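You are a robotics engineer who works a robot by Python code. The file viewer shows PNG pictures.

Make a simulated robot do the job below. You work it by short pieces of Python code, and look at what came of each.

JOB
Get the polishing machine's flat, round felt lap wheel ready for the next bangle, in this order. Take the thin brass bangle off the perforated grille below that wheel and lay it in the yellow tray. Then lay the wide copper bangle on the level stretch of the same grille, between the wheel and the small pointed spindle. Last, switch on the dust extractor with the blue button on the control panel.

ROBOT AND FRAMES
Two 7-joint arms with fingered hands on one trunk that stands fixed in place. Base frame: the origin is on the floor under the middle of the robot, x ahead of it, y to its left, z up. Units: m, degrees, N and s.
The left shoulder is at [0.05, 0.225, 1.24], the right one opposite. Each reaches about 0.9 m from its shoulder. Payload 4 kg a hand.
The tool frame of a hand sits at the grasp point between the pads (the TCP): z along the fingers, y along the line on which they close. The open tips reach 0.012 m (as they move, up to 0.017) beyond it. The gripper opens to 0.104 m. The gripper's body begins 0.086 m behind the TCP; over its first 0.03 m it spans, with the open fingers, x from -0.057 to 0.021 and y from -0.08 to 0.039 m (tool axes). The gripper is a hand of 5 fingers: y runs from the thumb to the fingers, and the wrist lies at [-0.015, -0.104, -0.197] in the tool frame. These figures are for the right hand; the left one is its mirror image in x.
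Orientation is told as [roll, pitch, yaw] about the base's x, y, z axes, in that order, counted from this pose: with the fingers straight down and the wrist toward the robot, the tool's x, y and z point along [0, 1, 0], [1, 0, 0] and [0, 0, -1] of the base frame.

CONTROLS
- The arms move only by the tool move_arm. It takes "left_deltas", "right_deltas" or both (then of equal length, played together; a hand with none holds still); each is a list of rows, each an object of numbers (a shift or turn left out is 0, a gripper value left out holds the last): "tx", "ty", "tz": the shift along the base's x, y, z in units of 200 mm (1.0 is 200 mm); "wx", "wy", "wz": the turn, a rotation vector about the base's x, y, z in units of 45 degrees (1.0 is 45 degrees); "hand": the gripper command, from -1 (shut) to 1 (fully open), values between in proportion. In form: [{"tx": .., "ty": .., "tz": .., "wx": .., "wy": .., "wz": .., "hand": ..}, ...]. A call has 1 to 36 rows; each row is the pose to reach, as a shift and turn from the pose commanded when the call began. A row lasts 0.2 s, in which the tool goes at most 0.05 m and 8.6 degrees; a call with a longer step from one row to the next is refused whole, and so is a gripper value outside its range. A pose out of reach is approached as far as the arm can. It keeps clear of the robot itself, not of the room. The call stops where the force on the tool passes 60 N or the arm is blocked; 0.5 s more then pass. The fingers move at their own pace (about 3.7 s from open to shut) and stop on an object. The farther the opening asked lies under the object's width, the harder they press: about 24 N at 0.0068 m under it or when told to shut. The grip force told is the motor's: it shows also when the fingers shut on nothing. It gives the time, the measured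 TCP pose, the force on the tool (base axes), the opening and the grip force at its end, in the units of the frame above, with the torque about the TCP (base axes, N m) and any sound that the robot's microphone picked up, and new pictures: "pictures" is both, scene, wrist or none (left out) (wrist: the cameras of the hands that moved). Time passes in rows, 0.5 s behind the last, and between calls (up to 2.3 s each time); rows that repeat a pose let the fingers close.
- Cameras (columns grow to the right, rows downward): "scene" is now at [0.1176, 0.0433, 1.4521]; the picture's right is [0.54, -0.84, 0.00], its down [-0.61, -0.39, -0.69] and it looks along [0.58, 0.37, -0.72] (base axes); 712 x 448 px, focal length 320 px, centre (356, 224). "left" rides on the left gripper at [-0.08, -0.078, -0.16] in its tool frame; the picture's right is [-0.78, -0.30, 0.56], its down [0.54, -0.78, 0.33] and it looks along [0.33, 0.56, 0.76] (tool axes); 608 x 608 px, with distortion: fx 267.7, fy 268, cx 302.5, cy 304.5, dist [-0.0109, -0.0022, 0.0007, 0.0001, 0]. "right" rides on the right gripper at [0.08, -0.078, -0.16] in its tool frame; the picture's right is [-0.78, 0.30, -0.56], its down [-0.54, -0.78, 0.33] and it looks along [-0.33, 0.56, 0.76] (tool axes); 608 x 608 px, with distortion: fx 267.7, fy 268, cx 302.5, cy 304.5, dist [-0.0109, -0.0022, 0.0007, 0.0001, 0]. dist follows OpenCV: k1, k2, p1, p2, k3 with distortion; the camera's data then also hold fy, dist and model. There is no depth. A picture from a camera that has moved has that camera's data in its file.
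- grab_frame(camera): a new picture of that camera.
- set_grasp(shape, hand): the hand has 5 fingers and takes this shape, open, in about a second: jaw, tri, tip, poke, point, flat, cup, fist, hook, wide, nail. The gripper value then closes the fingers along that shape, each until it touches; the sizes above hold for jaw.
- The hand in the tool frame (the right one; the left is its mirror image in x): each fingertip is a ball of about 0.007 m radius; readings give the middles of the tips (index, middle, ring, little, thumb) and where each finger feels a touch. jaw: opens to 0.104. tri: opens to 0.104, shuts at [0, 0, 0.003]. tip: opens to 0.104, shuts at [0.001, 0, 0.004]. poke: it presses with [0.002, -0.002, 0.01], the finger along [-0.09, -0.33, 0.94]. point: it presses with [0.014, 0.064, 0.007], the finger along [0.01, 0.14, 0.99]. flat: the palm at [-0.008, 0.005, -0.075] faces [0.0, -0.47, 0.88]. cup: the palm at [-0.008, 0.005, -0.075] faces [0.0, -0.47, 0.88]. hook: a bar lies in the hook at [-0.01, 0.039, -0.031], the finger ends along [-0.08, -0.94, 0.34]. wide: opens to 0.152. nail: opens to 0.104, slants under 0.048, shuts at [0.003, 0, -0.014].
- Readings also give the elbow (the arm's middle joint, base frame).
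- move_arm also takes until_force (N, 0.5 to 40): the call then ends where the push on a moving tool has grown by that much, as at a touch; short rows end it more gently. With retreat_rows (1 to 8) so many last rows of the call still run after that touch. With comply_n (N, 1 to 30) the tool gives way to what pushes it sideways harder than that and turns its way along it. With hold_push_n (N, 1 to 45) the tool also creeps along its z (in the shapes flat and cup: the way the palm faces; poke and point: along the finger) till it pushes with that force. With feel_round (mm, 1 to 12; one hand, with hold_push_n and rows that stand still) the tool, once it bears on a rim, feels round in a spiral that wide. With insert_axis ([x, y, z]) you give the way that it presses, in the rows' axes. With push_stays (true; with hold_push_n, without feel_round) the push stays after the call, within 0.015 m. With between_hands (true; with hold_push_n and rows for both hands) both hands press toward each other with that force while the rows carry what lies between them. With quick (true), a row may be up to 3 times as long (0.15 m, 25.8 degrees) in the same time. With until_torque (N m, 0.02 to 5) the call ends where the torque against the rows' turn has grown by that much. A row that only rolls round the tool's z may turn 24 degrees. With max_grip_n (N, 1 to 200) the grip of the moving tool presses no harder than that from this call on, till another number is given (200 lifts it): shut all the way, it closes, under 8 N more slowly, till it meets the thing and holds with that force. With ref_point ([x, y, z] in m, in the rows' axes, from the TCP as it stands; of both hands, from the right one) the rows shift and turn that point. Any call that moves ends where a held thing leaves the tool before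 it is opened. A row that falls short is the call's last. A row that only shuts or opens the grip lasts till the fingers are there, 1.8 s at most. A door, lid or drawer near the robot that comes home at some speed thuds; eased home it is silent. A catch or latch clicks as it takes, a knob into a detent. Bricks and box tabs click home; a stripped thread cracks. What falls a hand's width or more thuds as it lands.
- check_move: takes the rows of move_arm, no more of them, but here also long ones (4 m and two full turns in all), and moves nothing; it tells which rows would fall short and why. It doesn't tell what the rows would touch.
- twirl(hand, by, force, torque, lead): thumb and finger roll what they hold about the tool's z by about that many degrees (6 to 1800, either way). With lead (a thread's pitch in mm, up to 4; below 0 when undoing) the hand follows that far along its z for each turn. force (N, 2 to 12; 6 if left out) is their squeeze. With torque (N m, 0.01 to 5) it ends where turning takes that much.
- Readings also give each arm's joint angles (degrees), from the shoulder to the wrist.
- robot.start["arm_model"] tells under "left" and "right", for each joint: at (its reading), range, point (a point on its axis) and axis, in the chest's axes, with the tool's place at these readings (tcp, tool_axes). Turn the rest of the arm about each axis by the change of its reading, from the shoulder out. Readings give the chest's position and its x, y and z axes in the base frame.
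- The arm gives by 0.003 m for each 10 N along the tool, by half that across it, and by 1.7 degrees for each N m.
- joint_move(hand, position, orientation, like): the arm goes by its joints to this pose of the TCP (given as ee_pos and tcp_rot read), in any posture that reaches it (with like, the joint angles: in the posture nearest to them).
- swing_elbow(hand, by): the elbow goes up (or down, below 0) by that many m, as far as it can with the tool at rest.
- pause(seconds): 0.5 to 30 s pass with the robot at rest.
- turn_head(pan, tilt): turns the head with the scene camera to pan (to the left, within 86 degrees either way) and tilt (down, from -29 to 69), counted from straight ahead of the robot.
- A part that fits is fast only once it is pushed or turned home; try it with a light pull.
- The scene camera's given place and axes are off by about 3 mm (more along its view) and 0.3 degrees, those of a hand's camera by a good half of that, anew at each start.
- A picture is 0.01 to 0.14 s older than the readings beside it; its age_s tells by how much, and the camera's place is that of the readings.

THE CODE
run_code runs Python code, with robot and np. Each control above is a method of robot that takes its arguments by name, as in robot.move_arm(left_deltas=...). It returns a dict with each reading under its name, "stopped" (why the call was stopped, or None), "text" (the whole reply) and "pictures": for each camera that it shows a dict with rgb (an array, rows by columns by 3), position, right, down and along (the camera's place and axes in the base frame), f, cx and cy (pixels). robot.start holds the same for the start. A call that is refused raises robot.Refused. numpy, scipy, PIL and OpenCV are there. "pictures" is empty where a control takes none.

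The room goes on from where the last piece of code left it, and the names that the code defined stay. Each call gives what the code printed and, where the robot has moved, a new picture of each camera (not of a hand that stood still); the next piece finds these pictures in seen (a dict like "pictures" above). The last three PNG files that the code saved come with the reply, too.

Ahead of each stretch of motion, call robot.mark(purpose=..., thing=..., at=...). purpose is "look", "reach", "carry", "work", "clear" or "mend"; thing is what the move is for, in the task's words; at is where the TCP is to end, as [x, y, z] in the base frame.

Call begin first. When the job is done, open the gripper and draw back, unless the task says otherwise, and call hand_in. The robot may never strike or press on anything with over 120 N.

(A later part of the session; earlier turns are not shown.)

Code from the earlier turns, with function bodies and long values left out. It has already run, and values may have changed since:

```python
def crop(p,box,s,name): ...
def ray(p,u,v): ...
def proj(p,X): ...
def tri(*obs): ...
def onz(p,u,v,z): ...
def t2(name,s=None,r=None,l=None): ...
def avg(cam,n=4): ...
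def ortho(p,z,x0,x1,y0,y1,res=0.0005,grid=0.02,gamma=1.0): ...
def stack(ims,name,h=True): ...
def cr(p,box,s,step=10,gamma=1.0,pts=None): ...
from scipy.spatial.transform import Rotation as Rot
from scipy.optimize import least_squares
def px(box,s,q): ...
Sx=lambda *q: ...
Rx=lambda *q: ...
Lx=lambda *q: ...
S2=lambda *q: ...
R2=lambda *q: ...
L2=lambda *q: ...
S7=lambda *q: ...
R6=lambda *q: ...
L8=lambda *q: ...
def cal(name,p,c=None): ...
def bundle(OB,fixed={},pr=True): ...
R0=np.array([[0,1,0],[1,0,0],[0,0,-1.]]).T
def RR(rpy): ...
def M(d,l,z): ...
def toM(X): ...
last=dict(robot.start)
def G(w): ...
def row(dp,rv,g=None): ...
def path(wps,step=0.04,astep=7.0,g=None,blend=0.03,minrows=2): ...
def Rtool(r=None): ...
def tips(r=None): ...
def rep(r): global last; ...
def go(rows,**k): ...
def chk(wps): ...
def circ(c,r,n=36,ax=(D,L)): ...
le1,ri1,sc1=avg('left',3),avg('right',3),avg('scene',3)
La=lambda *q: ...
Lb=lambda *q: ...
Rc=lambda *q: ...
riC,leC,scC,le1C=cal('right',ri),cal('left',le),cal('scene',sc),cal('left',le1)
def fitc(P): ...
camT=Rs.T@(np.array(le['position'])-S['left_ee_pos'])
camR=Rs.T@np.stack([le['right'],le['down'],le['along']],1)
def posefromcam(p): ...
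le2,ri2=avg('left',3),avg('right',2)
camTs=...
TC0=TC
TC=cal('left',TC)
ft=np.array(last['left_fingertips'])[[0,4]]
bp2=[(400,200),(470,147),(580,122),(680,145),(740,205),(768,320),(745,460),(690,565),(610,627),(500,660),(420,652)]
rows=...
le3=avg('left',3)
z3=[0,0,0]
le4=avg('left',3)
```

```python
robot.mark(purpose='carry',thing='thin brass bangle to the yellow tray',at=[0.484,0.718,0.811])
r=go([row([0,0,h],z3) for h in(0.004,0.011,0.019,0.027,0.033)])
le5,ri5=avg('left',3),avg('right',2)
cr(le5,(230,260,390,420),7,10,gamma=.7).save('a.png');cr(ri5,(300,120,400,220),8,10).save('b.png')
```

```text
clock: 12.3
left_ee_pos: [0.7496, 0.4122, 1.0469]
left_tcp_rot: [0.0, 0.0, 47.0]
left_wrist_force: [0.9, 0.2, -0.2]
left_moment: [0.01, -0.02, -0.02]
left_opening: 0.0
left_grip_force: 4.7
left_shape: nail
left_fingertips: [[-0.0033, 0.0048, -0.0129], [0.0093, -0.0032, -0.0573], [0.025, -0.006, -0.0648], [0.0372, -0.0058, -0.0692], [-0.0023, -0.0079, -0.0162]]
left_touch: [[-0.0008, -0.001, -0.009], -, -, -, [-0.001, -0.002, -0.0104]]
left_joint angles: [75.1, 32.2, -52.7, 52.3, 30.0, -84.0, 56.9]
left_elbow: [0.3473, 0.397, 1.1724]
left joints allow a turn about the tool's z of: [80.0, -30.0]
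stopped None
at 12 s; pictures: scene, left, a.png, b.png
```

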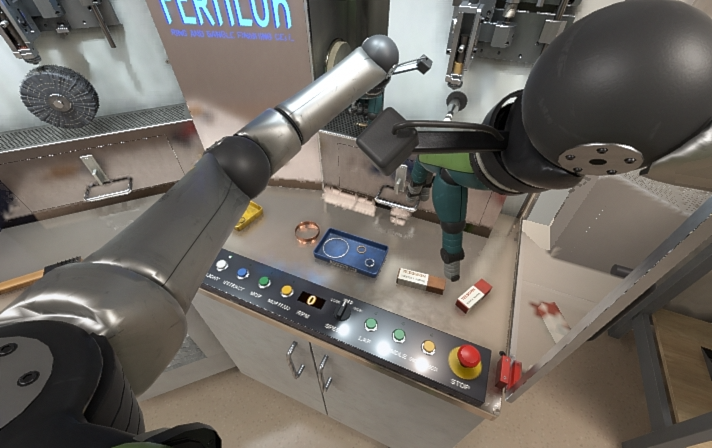

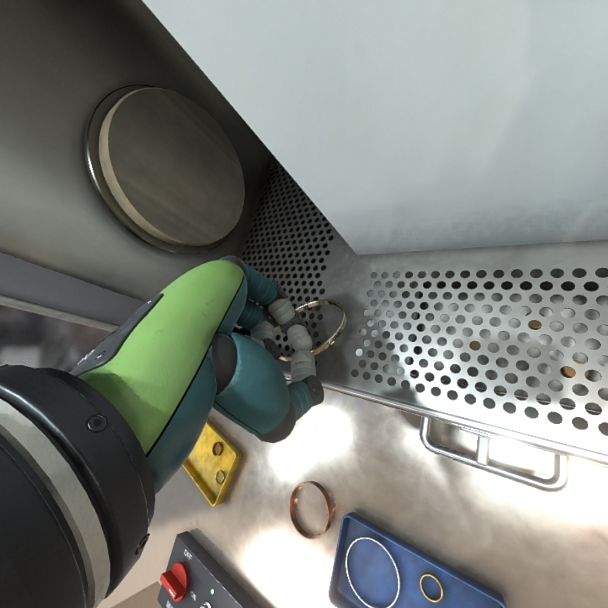

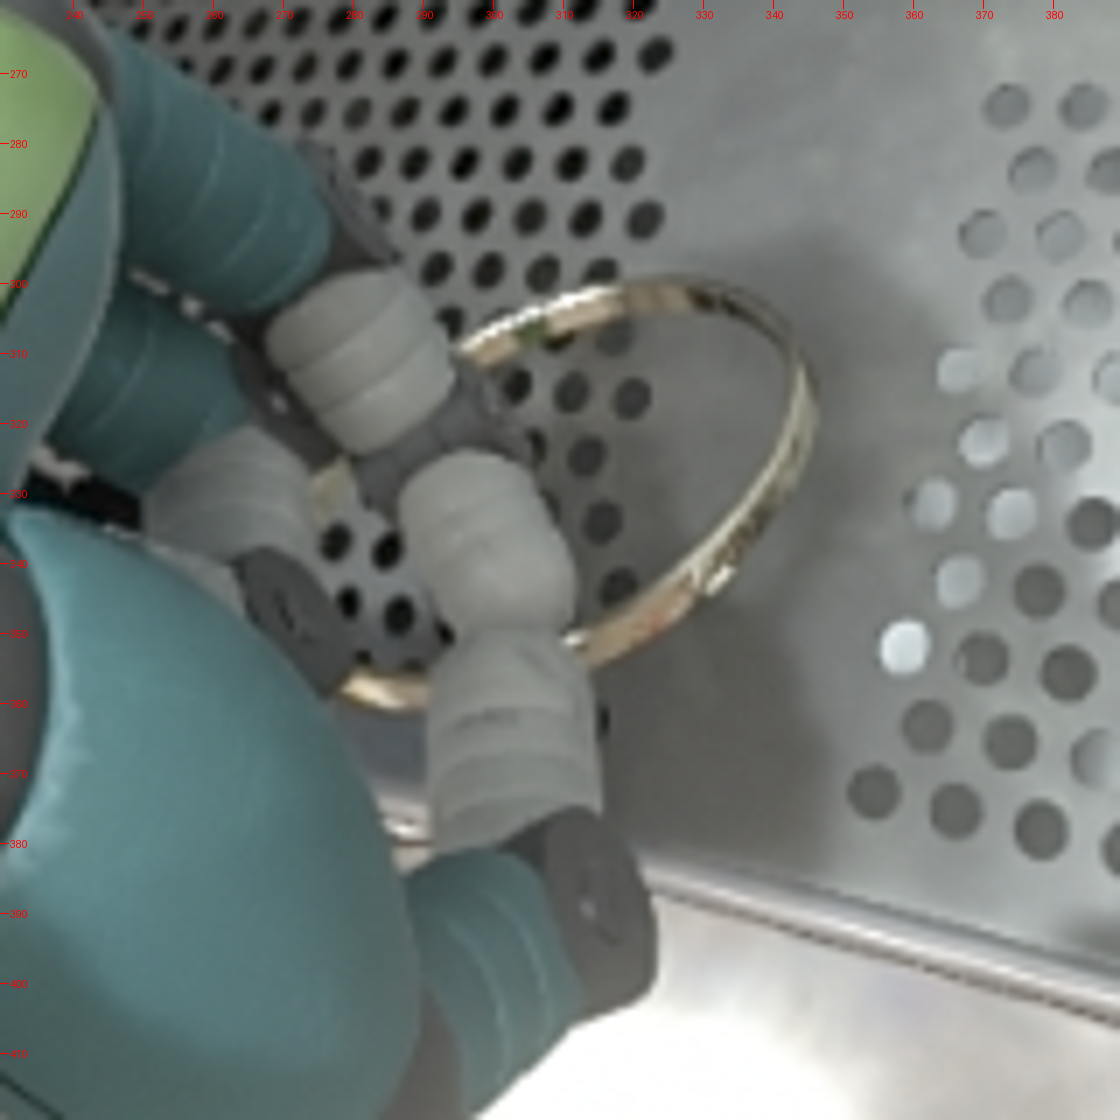

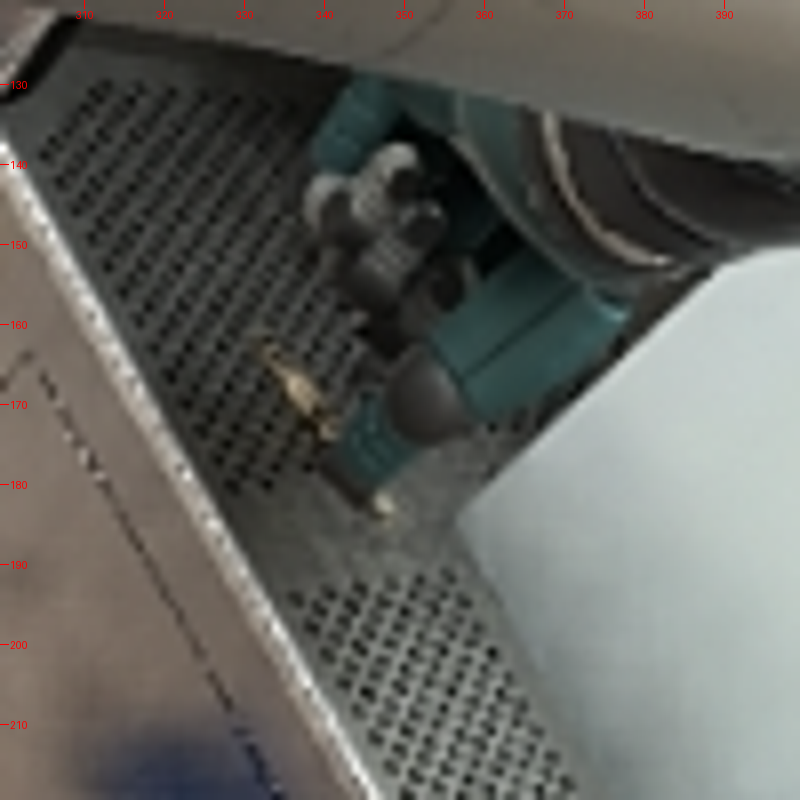

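```python
# hand-frame camera, tuned on the seen fingertips
TC=dict(TC0);TC['position']=np.array([-0.0812,-0.077,-0.159])
print(proj(TC,ft))
def fitring(p,uv,rad,x0,prior=None):
    def pts(x,n=240):
        R=Rot.from_rotvec([x[3],x[4],0]).as_matrix();return circ(x[:3],rad,n,(R[:,0],R[:,1]))
    def f(x):
        n=Rot.from_rotvec([x[3],x[4],0]).as_matrix()[:,2];e=[]
        for u,v in uv:
            o,d=ray(p,u,v);X=o+d*((x[:3]-o)@n)/(d@n);e.append((np.linalg.norm(X-x[:3])-rad)/0.0005)
        if prior is not None: e.append(((np.array(prior)-x[:3])@n)/0.001)
        return e
    s=least_squares(f,x0,x_scale=[.01,.01,.01,.3,.3]);P=pts(s.x)
    print('c',s.x[:3].round(4),'tilt',np.degrees(s.x[3:]).round(1),'lowest',P[P[:,2].argmax()].round(4),'res',np.abs(s.fun).max().round(1));return s.x
q5=[(330,485),(480,350),(570,312),(660,293),(750,305),(800,370),(790,465),(700,585),(600,648),(400,693),(350,688)]
x=fitring(TC,[px((230,260),7,q) for q in q5],0.032,[0,.028,.003,.4,0],prior=[-.001,-.0015,-.0097])
r=go([row([-0.1*h,-0.02*h,h],z3) for h in(0.006,0.014,0.022,0.030,0.036)])
le6=avg('left',3)
cr(le6,(230,260,390,420),7,10,gamma=.7).save('a.png')
```

```text
[[291.5267894  330.18741474]
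 [303.44216387 370.17938509]]
c [-0.0044  0.0235  0.0065] tilt [28.2 13.3] lowest [-0.0162  0.0482  0.023 ] res 1.6
clock: 13.7
left_ee_pos: [0.7471, 0.4115, 1.0837]
left_tcp_rot: [0.0, -0.1, 46.9]
left_wrist_force: [-1.0, 0.4, -0.1]
left_moment: [0.03, -0.01, 0.0]
left_opening: 0.0
left_grip_force: 4.7
left_shape: nail
left_fingertips: [[-0.0043, 0.0044, -0.0132], [0.0093, -0.0032, -0.0573], [0.025, -0.0049, -0.0643], [0.0372, -0.0058, -0.0692], [-0.0024, -0.008, -0.0141]]
left_touch: [[-0.0009, -0.001, -0.0083], -, -, -, [-0.0013, -0.0026, -0.0086]]
left_joint angles: [77.9, 32.1, -51.9, 53.0, 30.2, -87.4, 55.5]
left_elbow: [0.3519, 0.3985, 1.1886]
left joints allow a turn about the tool's z of: [80.0, -30.0]
stopped None
at 14 s; pictures: scene, left, a.png
```

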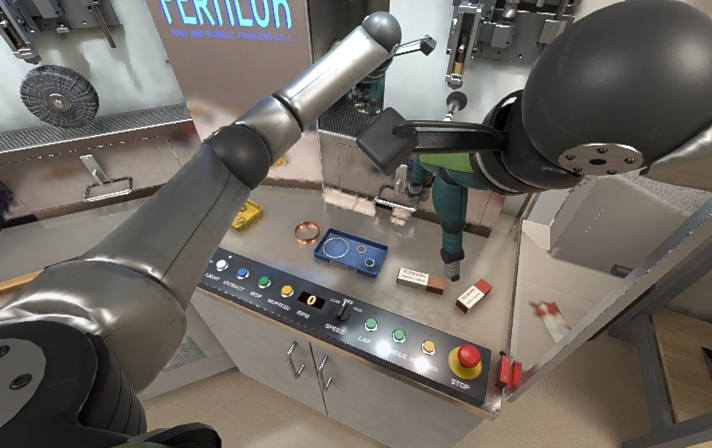

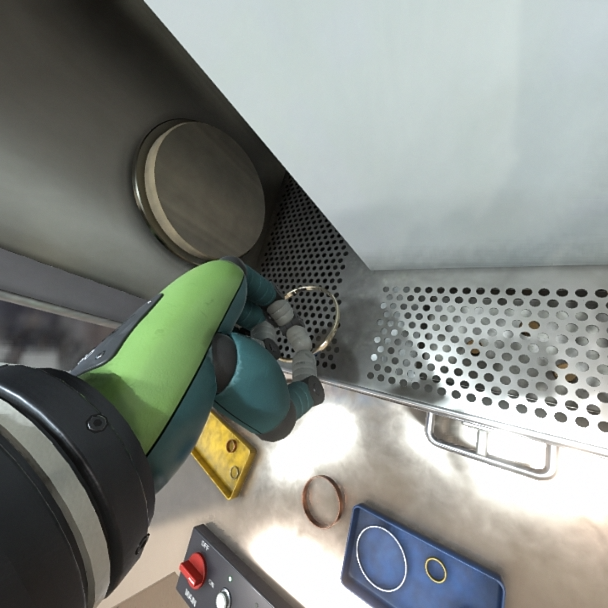

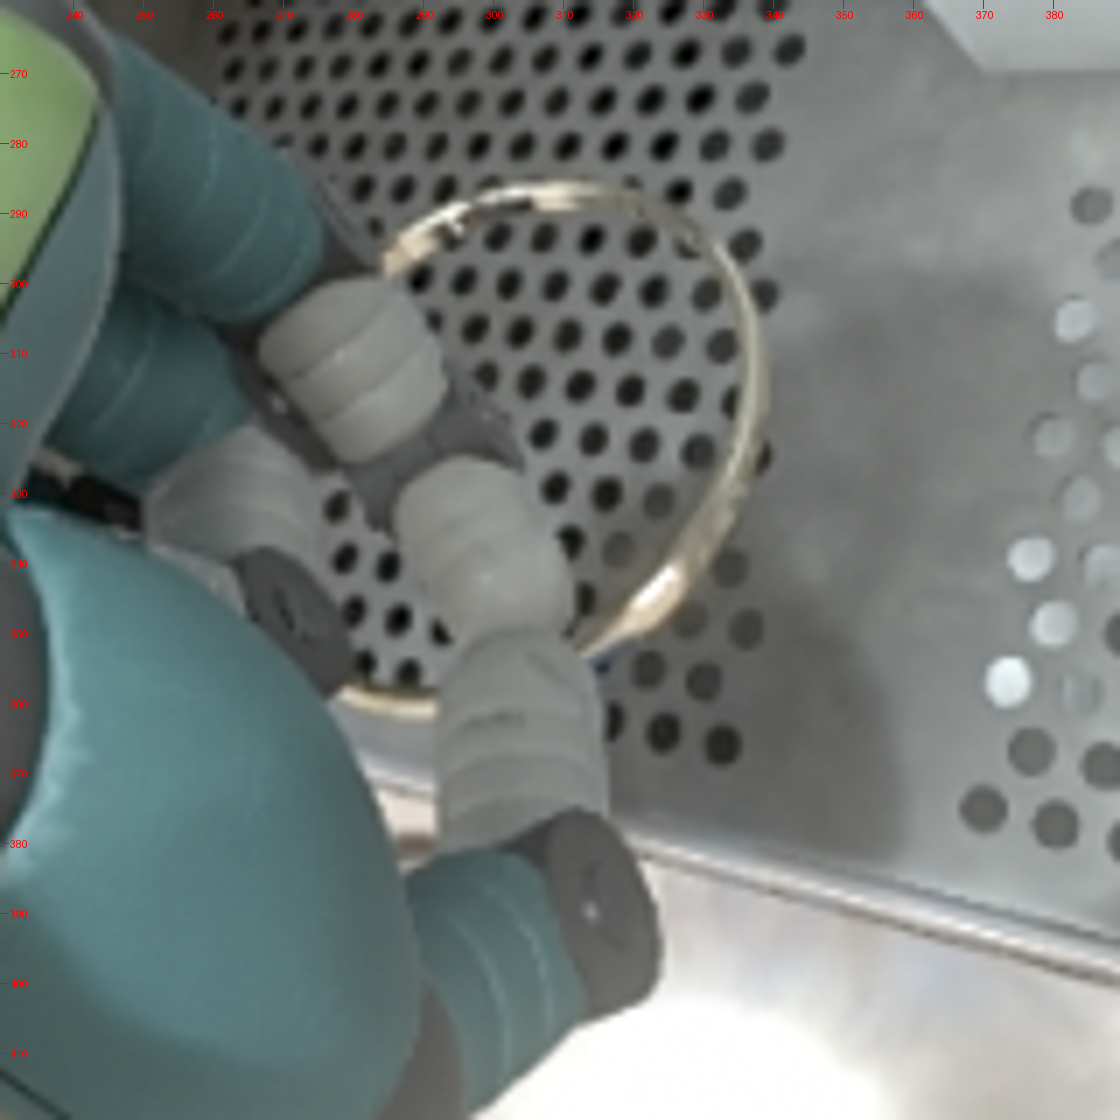

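```python
q6=[(400,255),(480,207),(560,193),(650,210),(725,270),(755,370),(735,490),(660,595),(600,640),(420,704),(350,697)]
x=fitring(TC,[px((230,260),7,q) for q in q6],0.032,[0,.028,.003,.4,0],prior=[-.001,-.0018,-.0085])
stack([ortho(p,0.833,0.40,0.64,0.58,0.90,res=0.0005) for p in (riC,leC)],'a.png')
print('pillar left bottom',tri((scC,*px((0,0),2,(430,348))),(riC,*px((0,0),2,(343,160))),(leC,*px((0,0),2,(708,472)))))
stack([ortho(p,0.8165,0.46,0.62,0.38,0.54,res=0.0004) for p in (riC,leC,cal('left',le6))],'b.png')
a=robot.grab_frame(camera='left')['pictures']['left'];cr(a,(230,260,390,420),5,10,gamma=.7).save('c.png')
```

```text
c [-0.0038  0.0271 -0.0021] tilt [10.4 10.7] lowest [-0.0263  0.0483  0.0061] res 1.4
pillar left bottom (array([0.575 , 0.8769, 0.8255]), [0.0012, 0.0046, 0.0057])
at 14 s; pictures: a.png, b.png, c.png
```

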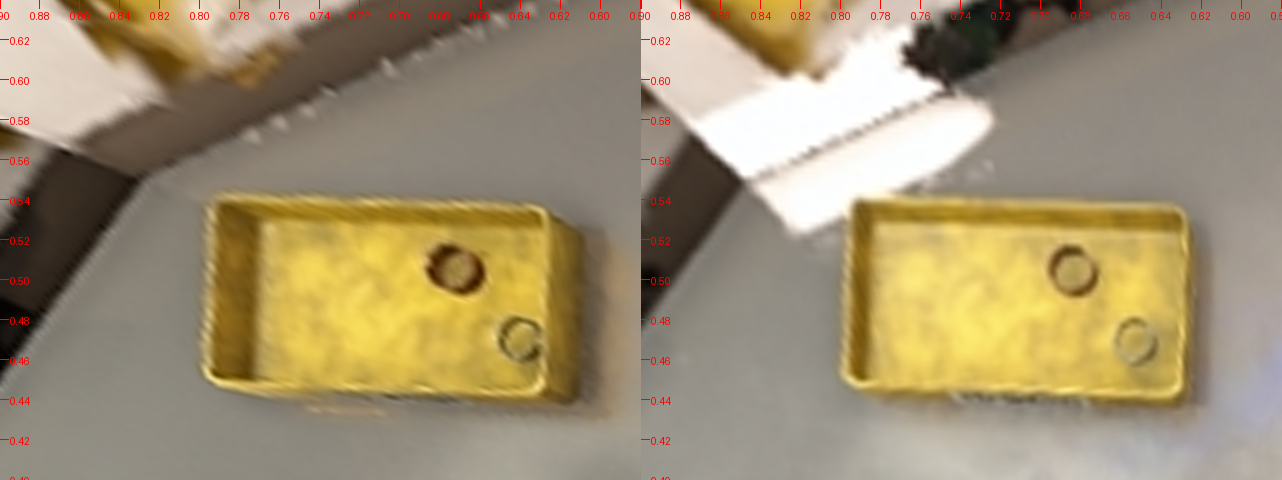

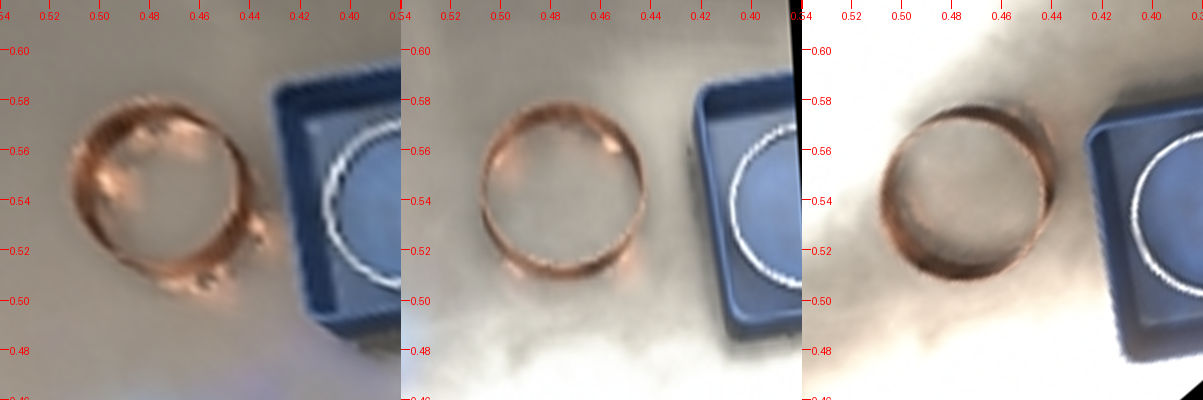

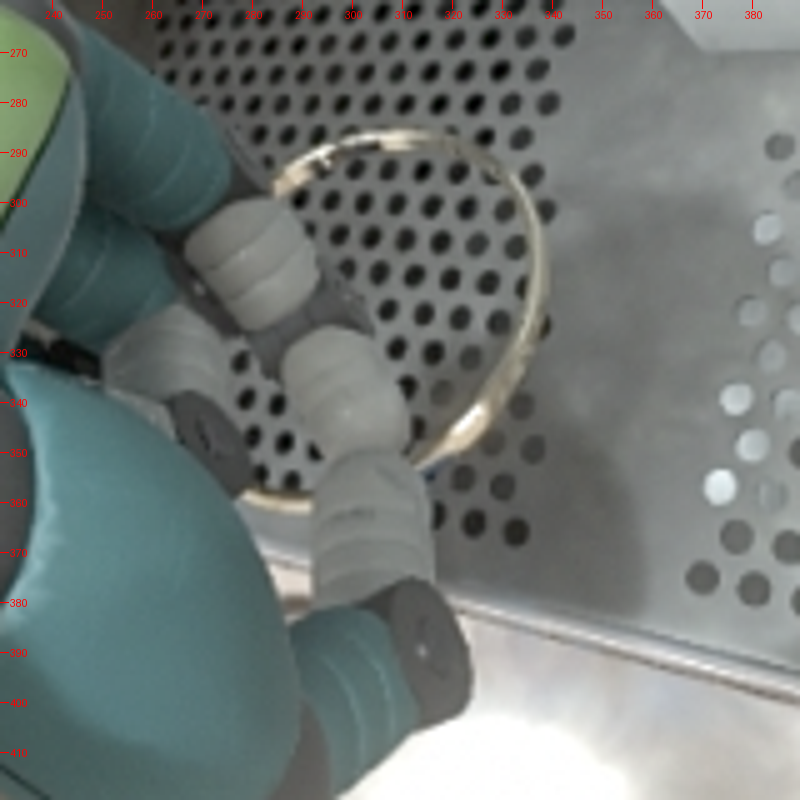

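```python
robot.mark(purpose='carry',thing='thin brass bangle to the yellow tray',at=[0.480,0.7205,0.811])
rows=path([([0.62,0.41,1.065],[0,0,50]),([0.525,0.56,0.94],[0,0,61]),([0.480,0.7205,0.865],[0,0,70])],step=0.026,blend=0.05)
print(len(rows))
r=go(rows)
le7,sc7,ri7=avg('left',3),avg('scene',2),avg('right',2)
cr(le7,(190,210,450,470),4.5,20,gamma=.9).save('a.png');cr(ri7,(90,30,250,190),6,10).save('b.png')
```

```text
22
clock: 18.6
left_ee_pos: [0.4797, 0.719, 0.8645]
left_tcp_rot: [-0.3, 0.1, 69.9]
left_wrist_force: [0.0, 0.5, 0.9]
left_moment: [-0.03, -0.02, 0.02]
left_opening: 0.0
left_grip_force: 4.6
left_shape: nail
left_fingertips: [[-0.0043, 0.0044, -0.0132], [0.0093, -0.0032, -0.0573], [0.025, -0.0049, -0.0643], [0.0372, -0.0058, -0.0692], [-0.0016, -0.009, -0.015]]
left_touch: [[-0.0004, -0.0006, -0.0092], -, -, -, [-0.0002, -0.0036, -0.0092]]
left_joint angles: [31.5, 74.5, -45.0, 70.2, 44.1, -59.8, 76.4]
left_elbow: [0.1203, 0.5583, 1.1555]
left joints allow a turn about the tool's z of: [40.0, -70.0]
stopped None
at 19 s; pictures: scene, left, a.png, b.png
```

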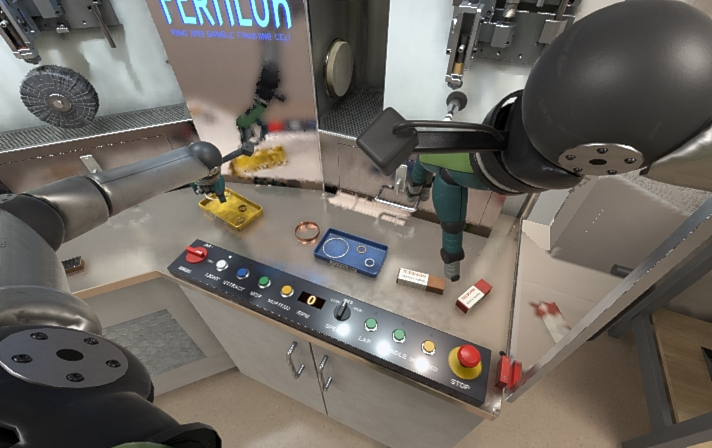

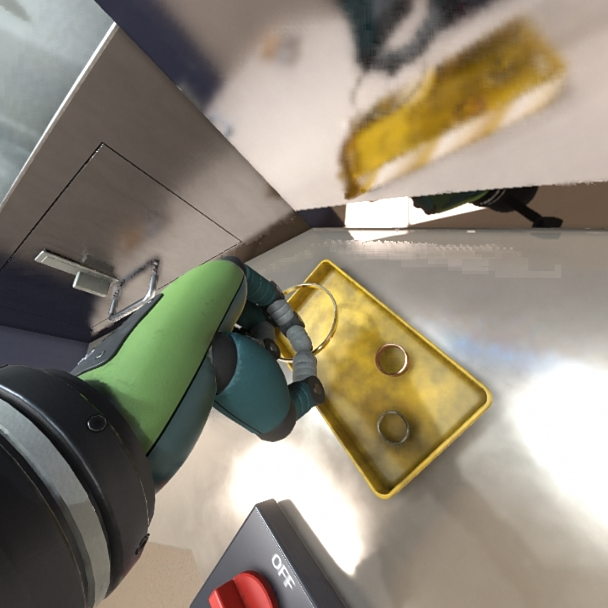

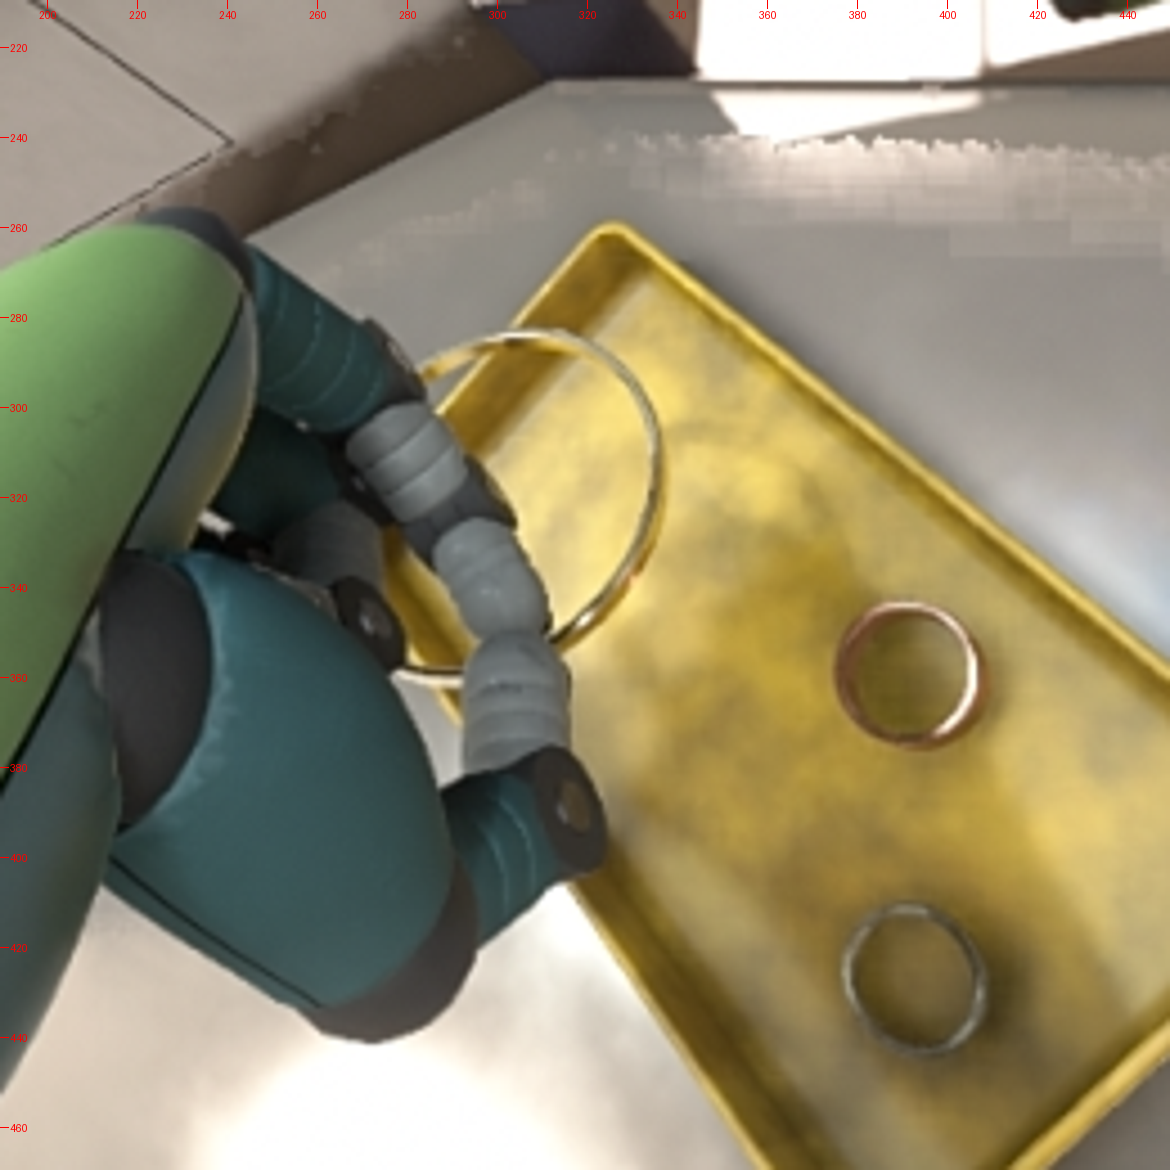

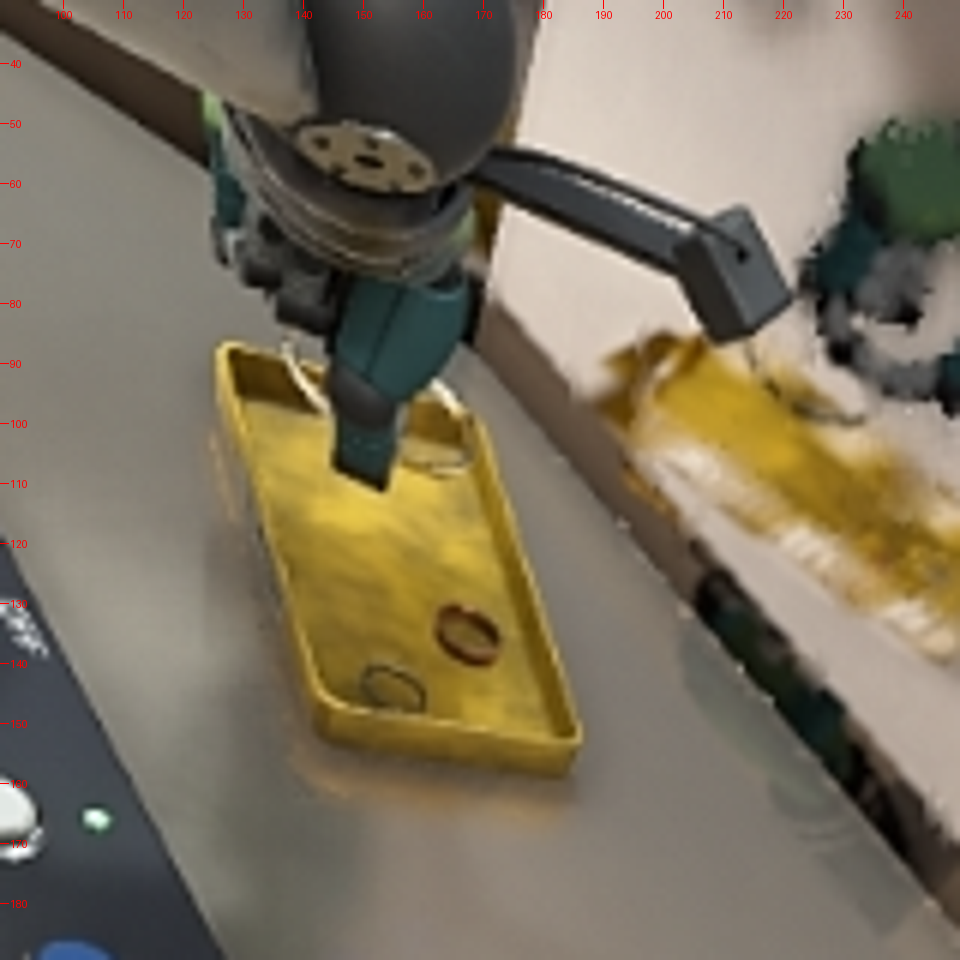

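```python
def wcam(p,r=None):
    r=r or last;R=Rtool(r);q=dict(p);q['position']=np.array(r['left_ee_pos'])+R@TC['position']
    return q
q7=[(430,373),(480,345),(540,334),(600,355),(640,405),(656,470),(643,555),(600,612),(565,635),(440,676),(400,672)]
x=fitring(TC,[px((190,210),4.5,q) for q in q7],0.032,[0,.028,.003,.4,0],prior=[-.001,-.002,-.009])
c=np.array(last['left_ee_pos'])+Rtool()@x[:3];print(c);c[2]=0.816
w=wcam(le7)
print(tri((w,*px((190,210),4.5,(910,675))),(riC,*Rx(790,304)[2:]),(leC,*Lx(347,221)[2:])),tri((w,*px((190,210),4.5,(914,978))),(riC,*Rx(728,350)[2:]),(leC,*Lx(412,311)[2:])))
cr(w,(230,230,510,510),4,20,pts=circ(c,.033,72)).save('a.png')
```

```text
c [-0.0036  0.0275 -0.0043] tilt [ 6.3 10.1] lowest [-0.0303  0.0438  0.0024] res 2.3
[0.49254439 0.74355779 0.86872515]
(array([0.5137, 0.6899, 0.8162]), [0.0015, 0.0013, 0.0003]) (array([0.4782, 0.6583, 0.8139]), [0.0014, 0.0012, 0.0003])
at 19 s; pictures: a.png
```

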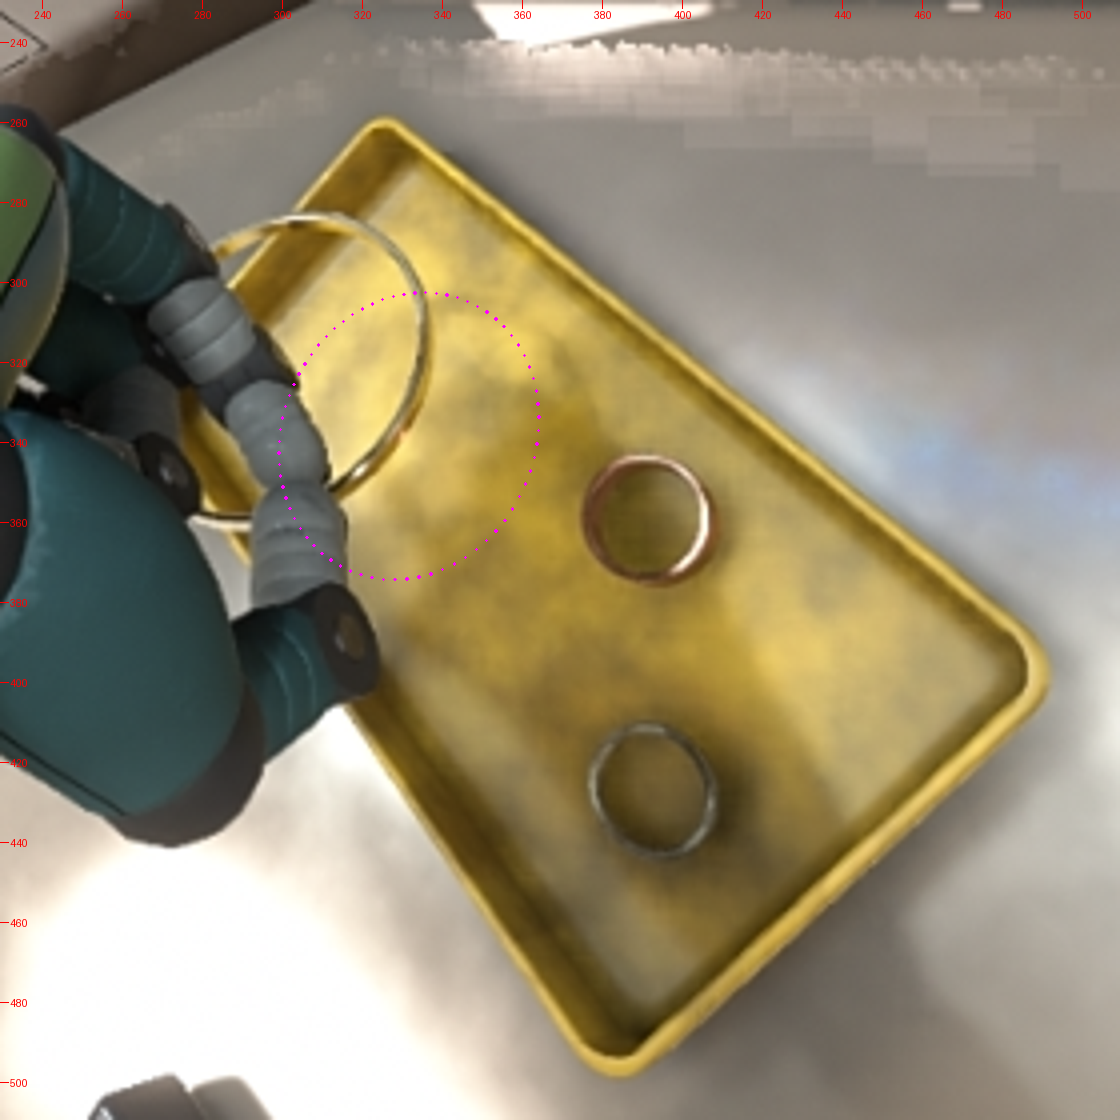

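```python
hs=[0.005,0.010,0.015,0.020,0.025,0.030,0.035,0.040,0.044,0.048,0.051]+[0.051+0.0015*i for i in range(1,10)]
r=go([row([0.001*min(1,h/.03),0.001*min(1,h/.03),-h],z3) for h in hs],until_force=3)
le8=avg('left',3);cr(le8,(190,210,450,470),4.5,20,gamma=.9).save('a.png')
```

```text
clock: 22.0
left_ee_pos: [0.4793, 0.7204, 0.8101]
left_tcp_rot: [-0.3, 0.0, 69.9]
left_wrist_force: [-0.7, 0.3, 1.3]
left_moment: [-0.03, 0.01, 0.02]
left_opening: 0.0
left_grip_force: 5.3
left_shape: nail
left_fingertips: [[-0.0048, 0.0048, -0.0133], [0.0093, -0.0032, -0.0573], [0.025, -0.0049, -0.0643], [0.0372, -0.0058, -0.0692], [-0.0016, -0.009, -0.015]]
left_touch: [[-0.001, -0.002, -0.0085], -, -, -, [-0.0012, -0.0026, -0.009]]
left_joint angles: [31.3, 69.4, -48.2, 63.3, 41.4, -54.4, 77.7]
left_elbow: [0.1327, 0.5474, 1.1314]
left joints allow a turn about the tool's z of: [40.0, -60.0]
stopped in row 15 (left hand): the force on the tool changed by as much as was asked; the commanded pose now lies on the row's line, as far along as the tool got
stopped stopped in row 15 (left hand): the force on the tool changed by as much as was asked; the commanded pose now lies on the row's line, as far along as the tool got
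at 22 s; pictures: scene, left, a.png
```

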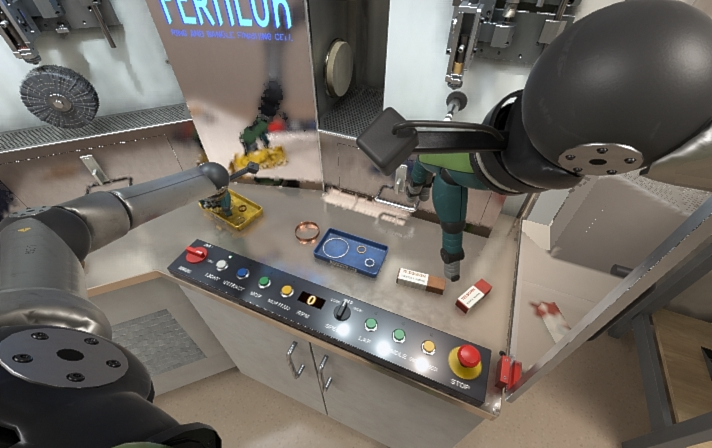

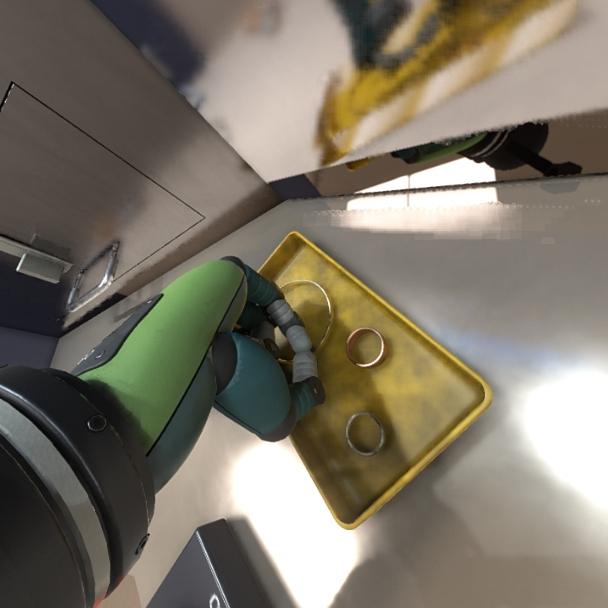

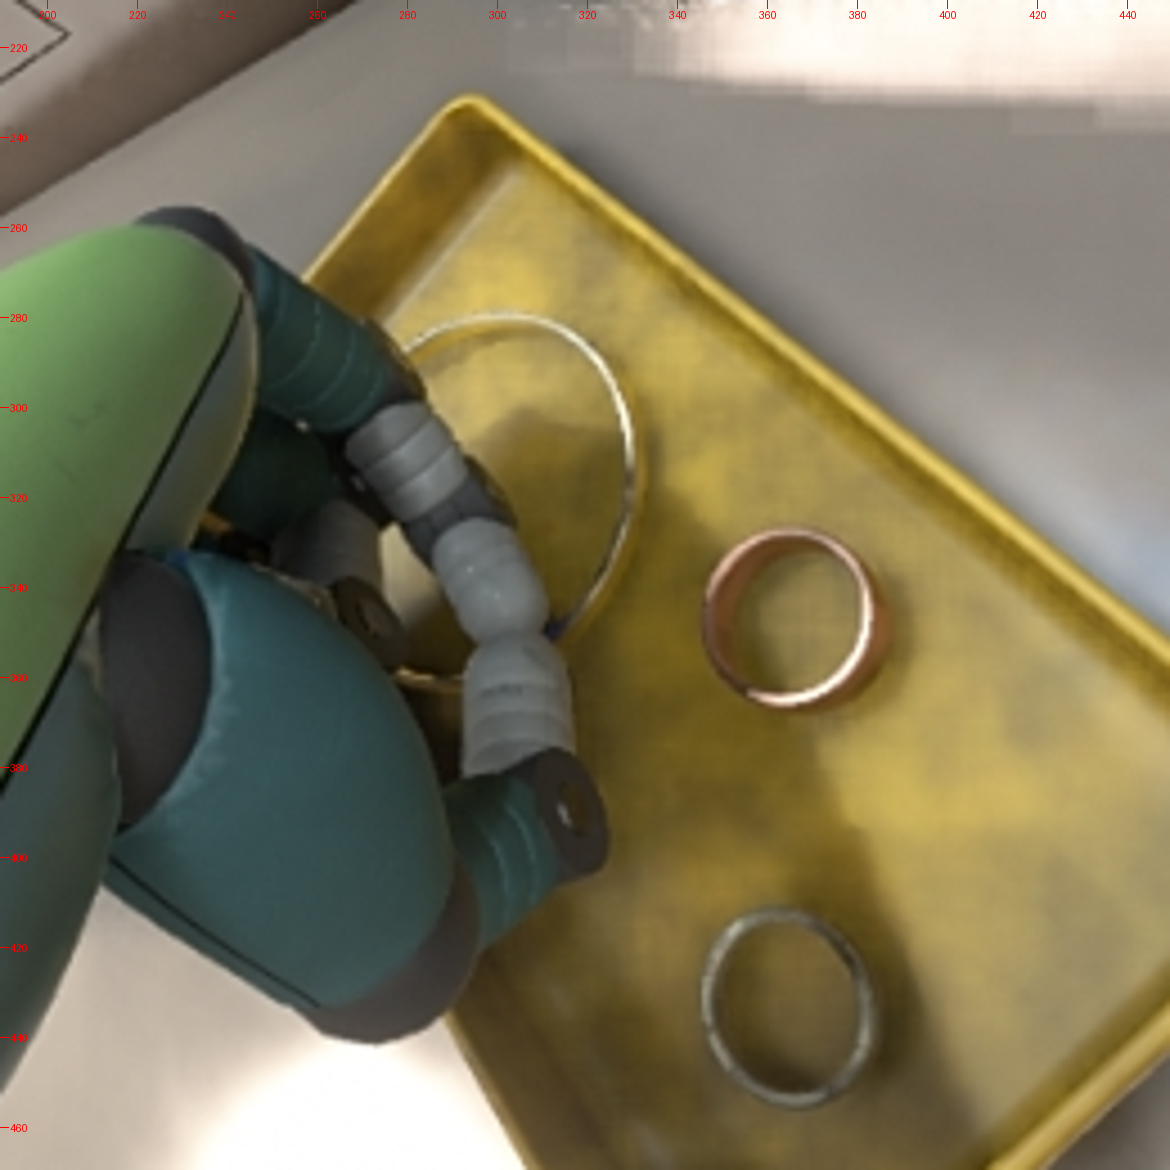

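```python
p=np.array(last['left_ee_pos'])
robot.mark(purpose='clear',thing='thin brass bangle',at=(p+[0,0,0.045]).tolist())
g=G(0.016)
r=go([row([0,0,0.0005],z3,g),row([0,0,0.001],z3,g),row([0,0,0.001],z3,g),row([0,0,0.0015],z3,g),row([0,0,0.004],z3,g),row([0,0,0.014],z3,g),row([0,0,0.03],z3,g),row([0,-0.004,0.045],z3,g)],pictures='wrist')
cr(r['pictures']['left'],(190,210,450,470),3,20,gamma=.9).save('a.png')
if r['stopped'] is None and r['left_opening']>0.012 and 'left_touch' not in r:
    CC=np.array([0.5435,0.4745,0.82]);yaw=22
    ty=np.array([np.cos(np.radians(yaw)),np.sin(np.radians(yaw)),0]);tx=np.array([-ty[1],ty[0],0])
    T=CC-0.032*ty+0.0025*tx;T[2]=0.832
    robot.mark(purpose='reach',thing='wide copper bangle',at=[T[0],T[1],0.808])
    r=go(path([(T+[-0.003,0.025,0.028],[0,0,yaw+3]),(T,[0,0,yaw])],step=0.036,blend=0.025));print(T)
    le9=avg('left',3);cr(le9,(230,260,390,420),7,10).save('b.png')
```

```text
clock: 24.9
left_ee_pos: [0.4808, 0.717, 0.8547]
left_tcp_rot: [-0.2, 0.0, 69.9]
left_wrist_force: [-0.2, 0.1, 0.0]
left_moment: [0.0, -0.01, -0.02]
left_opening: 0.0155
left_grip_force: 0.1
left_shape: nail
left_fingertips: [[-0.0031, 0.0153, -0.0128], [0.009, -0.004, -0.0474], [0.0248, -0.0074, -0.0543], [0.0365, -0.0086, -0.0626], [-0.0018, -0.0153, -0.0152]]
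left_joint angles: [32.3, 73.5, -46.5, 69.2, 43.4, -59.1, 77.1]
left_elbow: [0.122, 0.5548, 1.1517]
left joints allow a turn about the tool's z of: [40.0, -70.0]
stopped None
clock: 27.4
left_ee_pos: [0.5117, 0.4619, 0.8351]
left_tcp_rot: [0.1, 0.4, 22.5]
left_wrist_force: [-0.1, 0.5, -0.2]
left_moment: [0.01, 0.02, 0.0]
left_opening: 0.0156
left_grip_force: 0.1
left_shape: nail
left_fingertips: [[-0.0031, 0.0153, -0.0128], [0.009, -0.004, -0.0474], [0.0248, -0.0074, -0.0543], [0.0365, -0.0086, -0.0626], [-0.0018, -0.0153, -0.0152]]
left_joint angles: [29.3, 72.2, -52.2, 100.1, 35.6, -51.3, 64.5]
left_elbow: [0.1178, 0.5528, 1.1372]
left joints allow a turn about the tool's z of: [30.0, -140.0]
stopped None
[0.5128936  0.46483055 0.832     ]
at 27 s; pictures: scene, left, a.png, b.png
```

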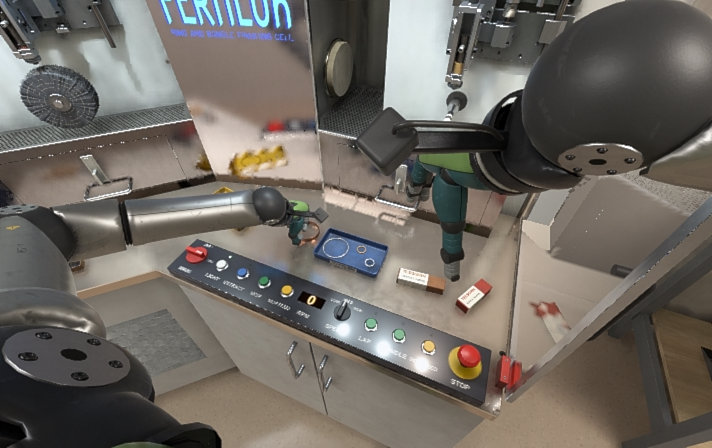

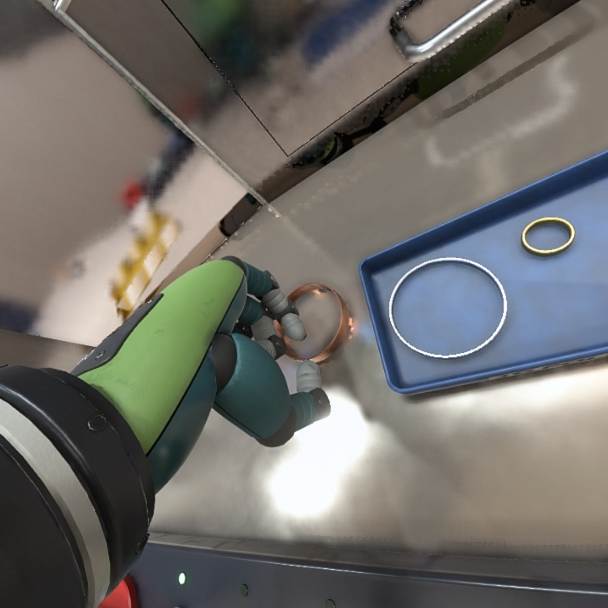

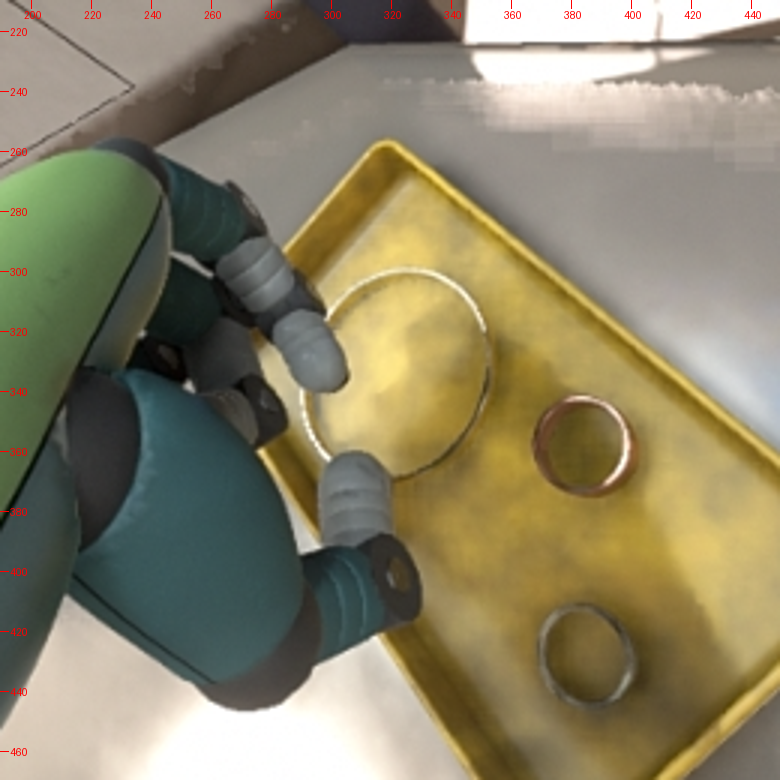

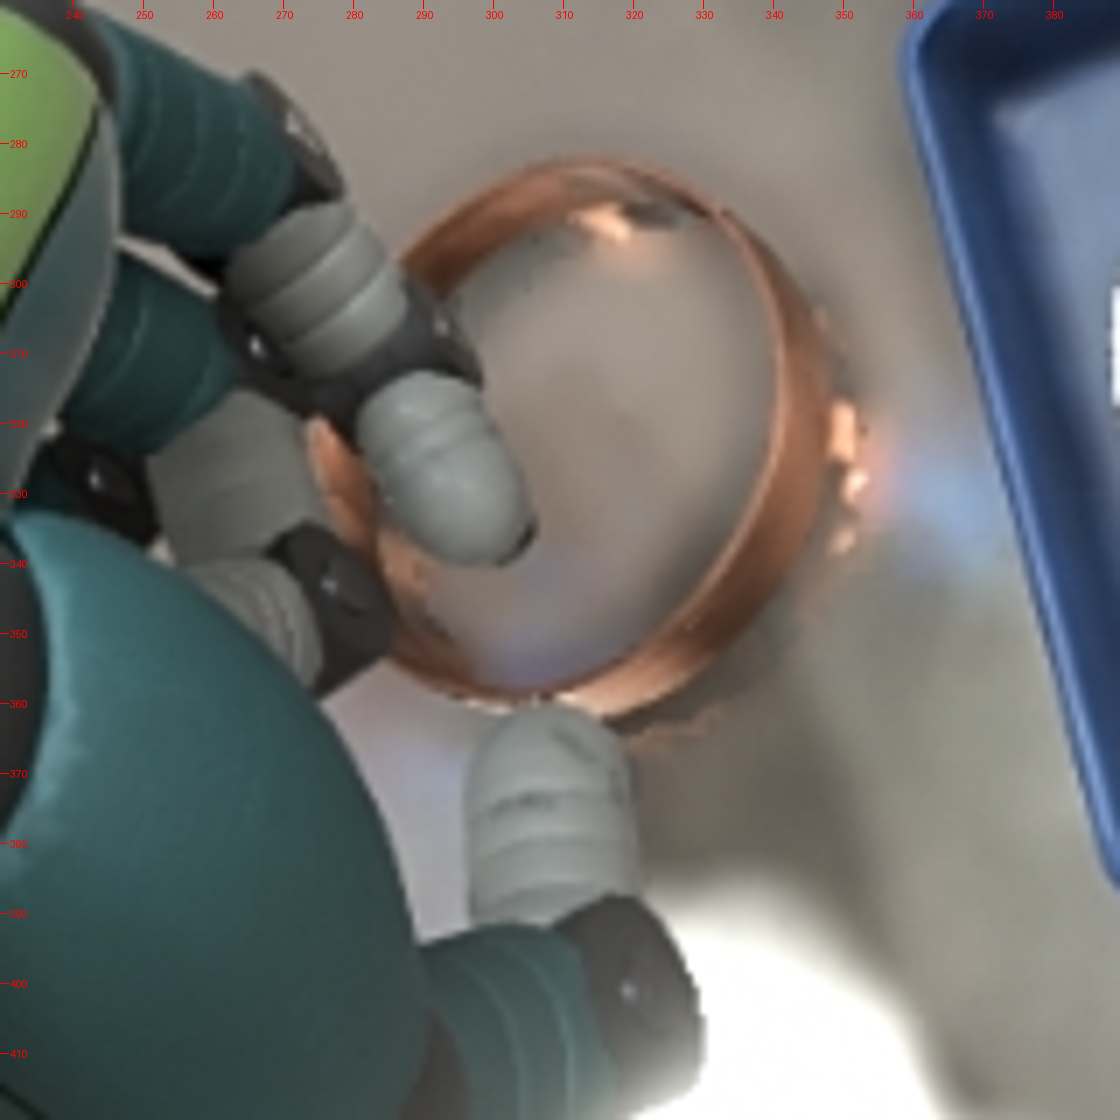

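```python
top=[(410,255),(490,193),(590,163),(670,178),(735,225),(777,320),(778,430),(745,530),(680,620),(600,677),(520,695),(440,685),(315,450)]
for zt in(0.006,0.009,0.012,0.015):
    c,rad,e=fitc([onz(TC,*px((230,260),7,q),zt) for q in top]);print(zt,c.round(4),round(rad,4),round(e,4),'rim y',round(c[1]-rad,4))
c,rad,e=fitc([onz(TC,*px((230,260),7,q),0.010) for q in top])
X,Y=np.eye(3)[:2];q=dict(TC);q['rgb']=le9['rgb']
cr(q,(260,270,370,380),10,10,pts=np.r_[circ(c,rad,60,(X,Y)),circ(c+[0,0,.010],rad,60,(X,Y))]).save('a.png')
```

```text
0.006 [-0.0065  0.0298  0.006 ] 0.031 0.0006 rim y -0.0012
0.009 [-0.0051  0.0318  0.009 ] 0.0316 0.0006 rim y 0.0002
0.012 [-0.0038  0.0337  0.012 ] 0.0322 0.0006 rim y 0.0016
0.015 [-0.0024  0.0356  0.015 ] 0.0327 0.0006 rim y 0.0029
at 27 s; pictures: a.png
```

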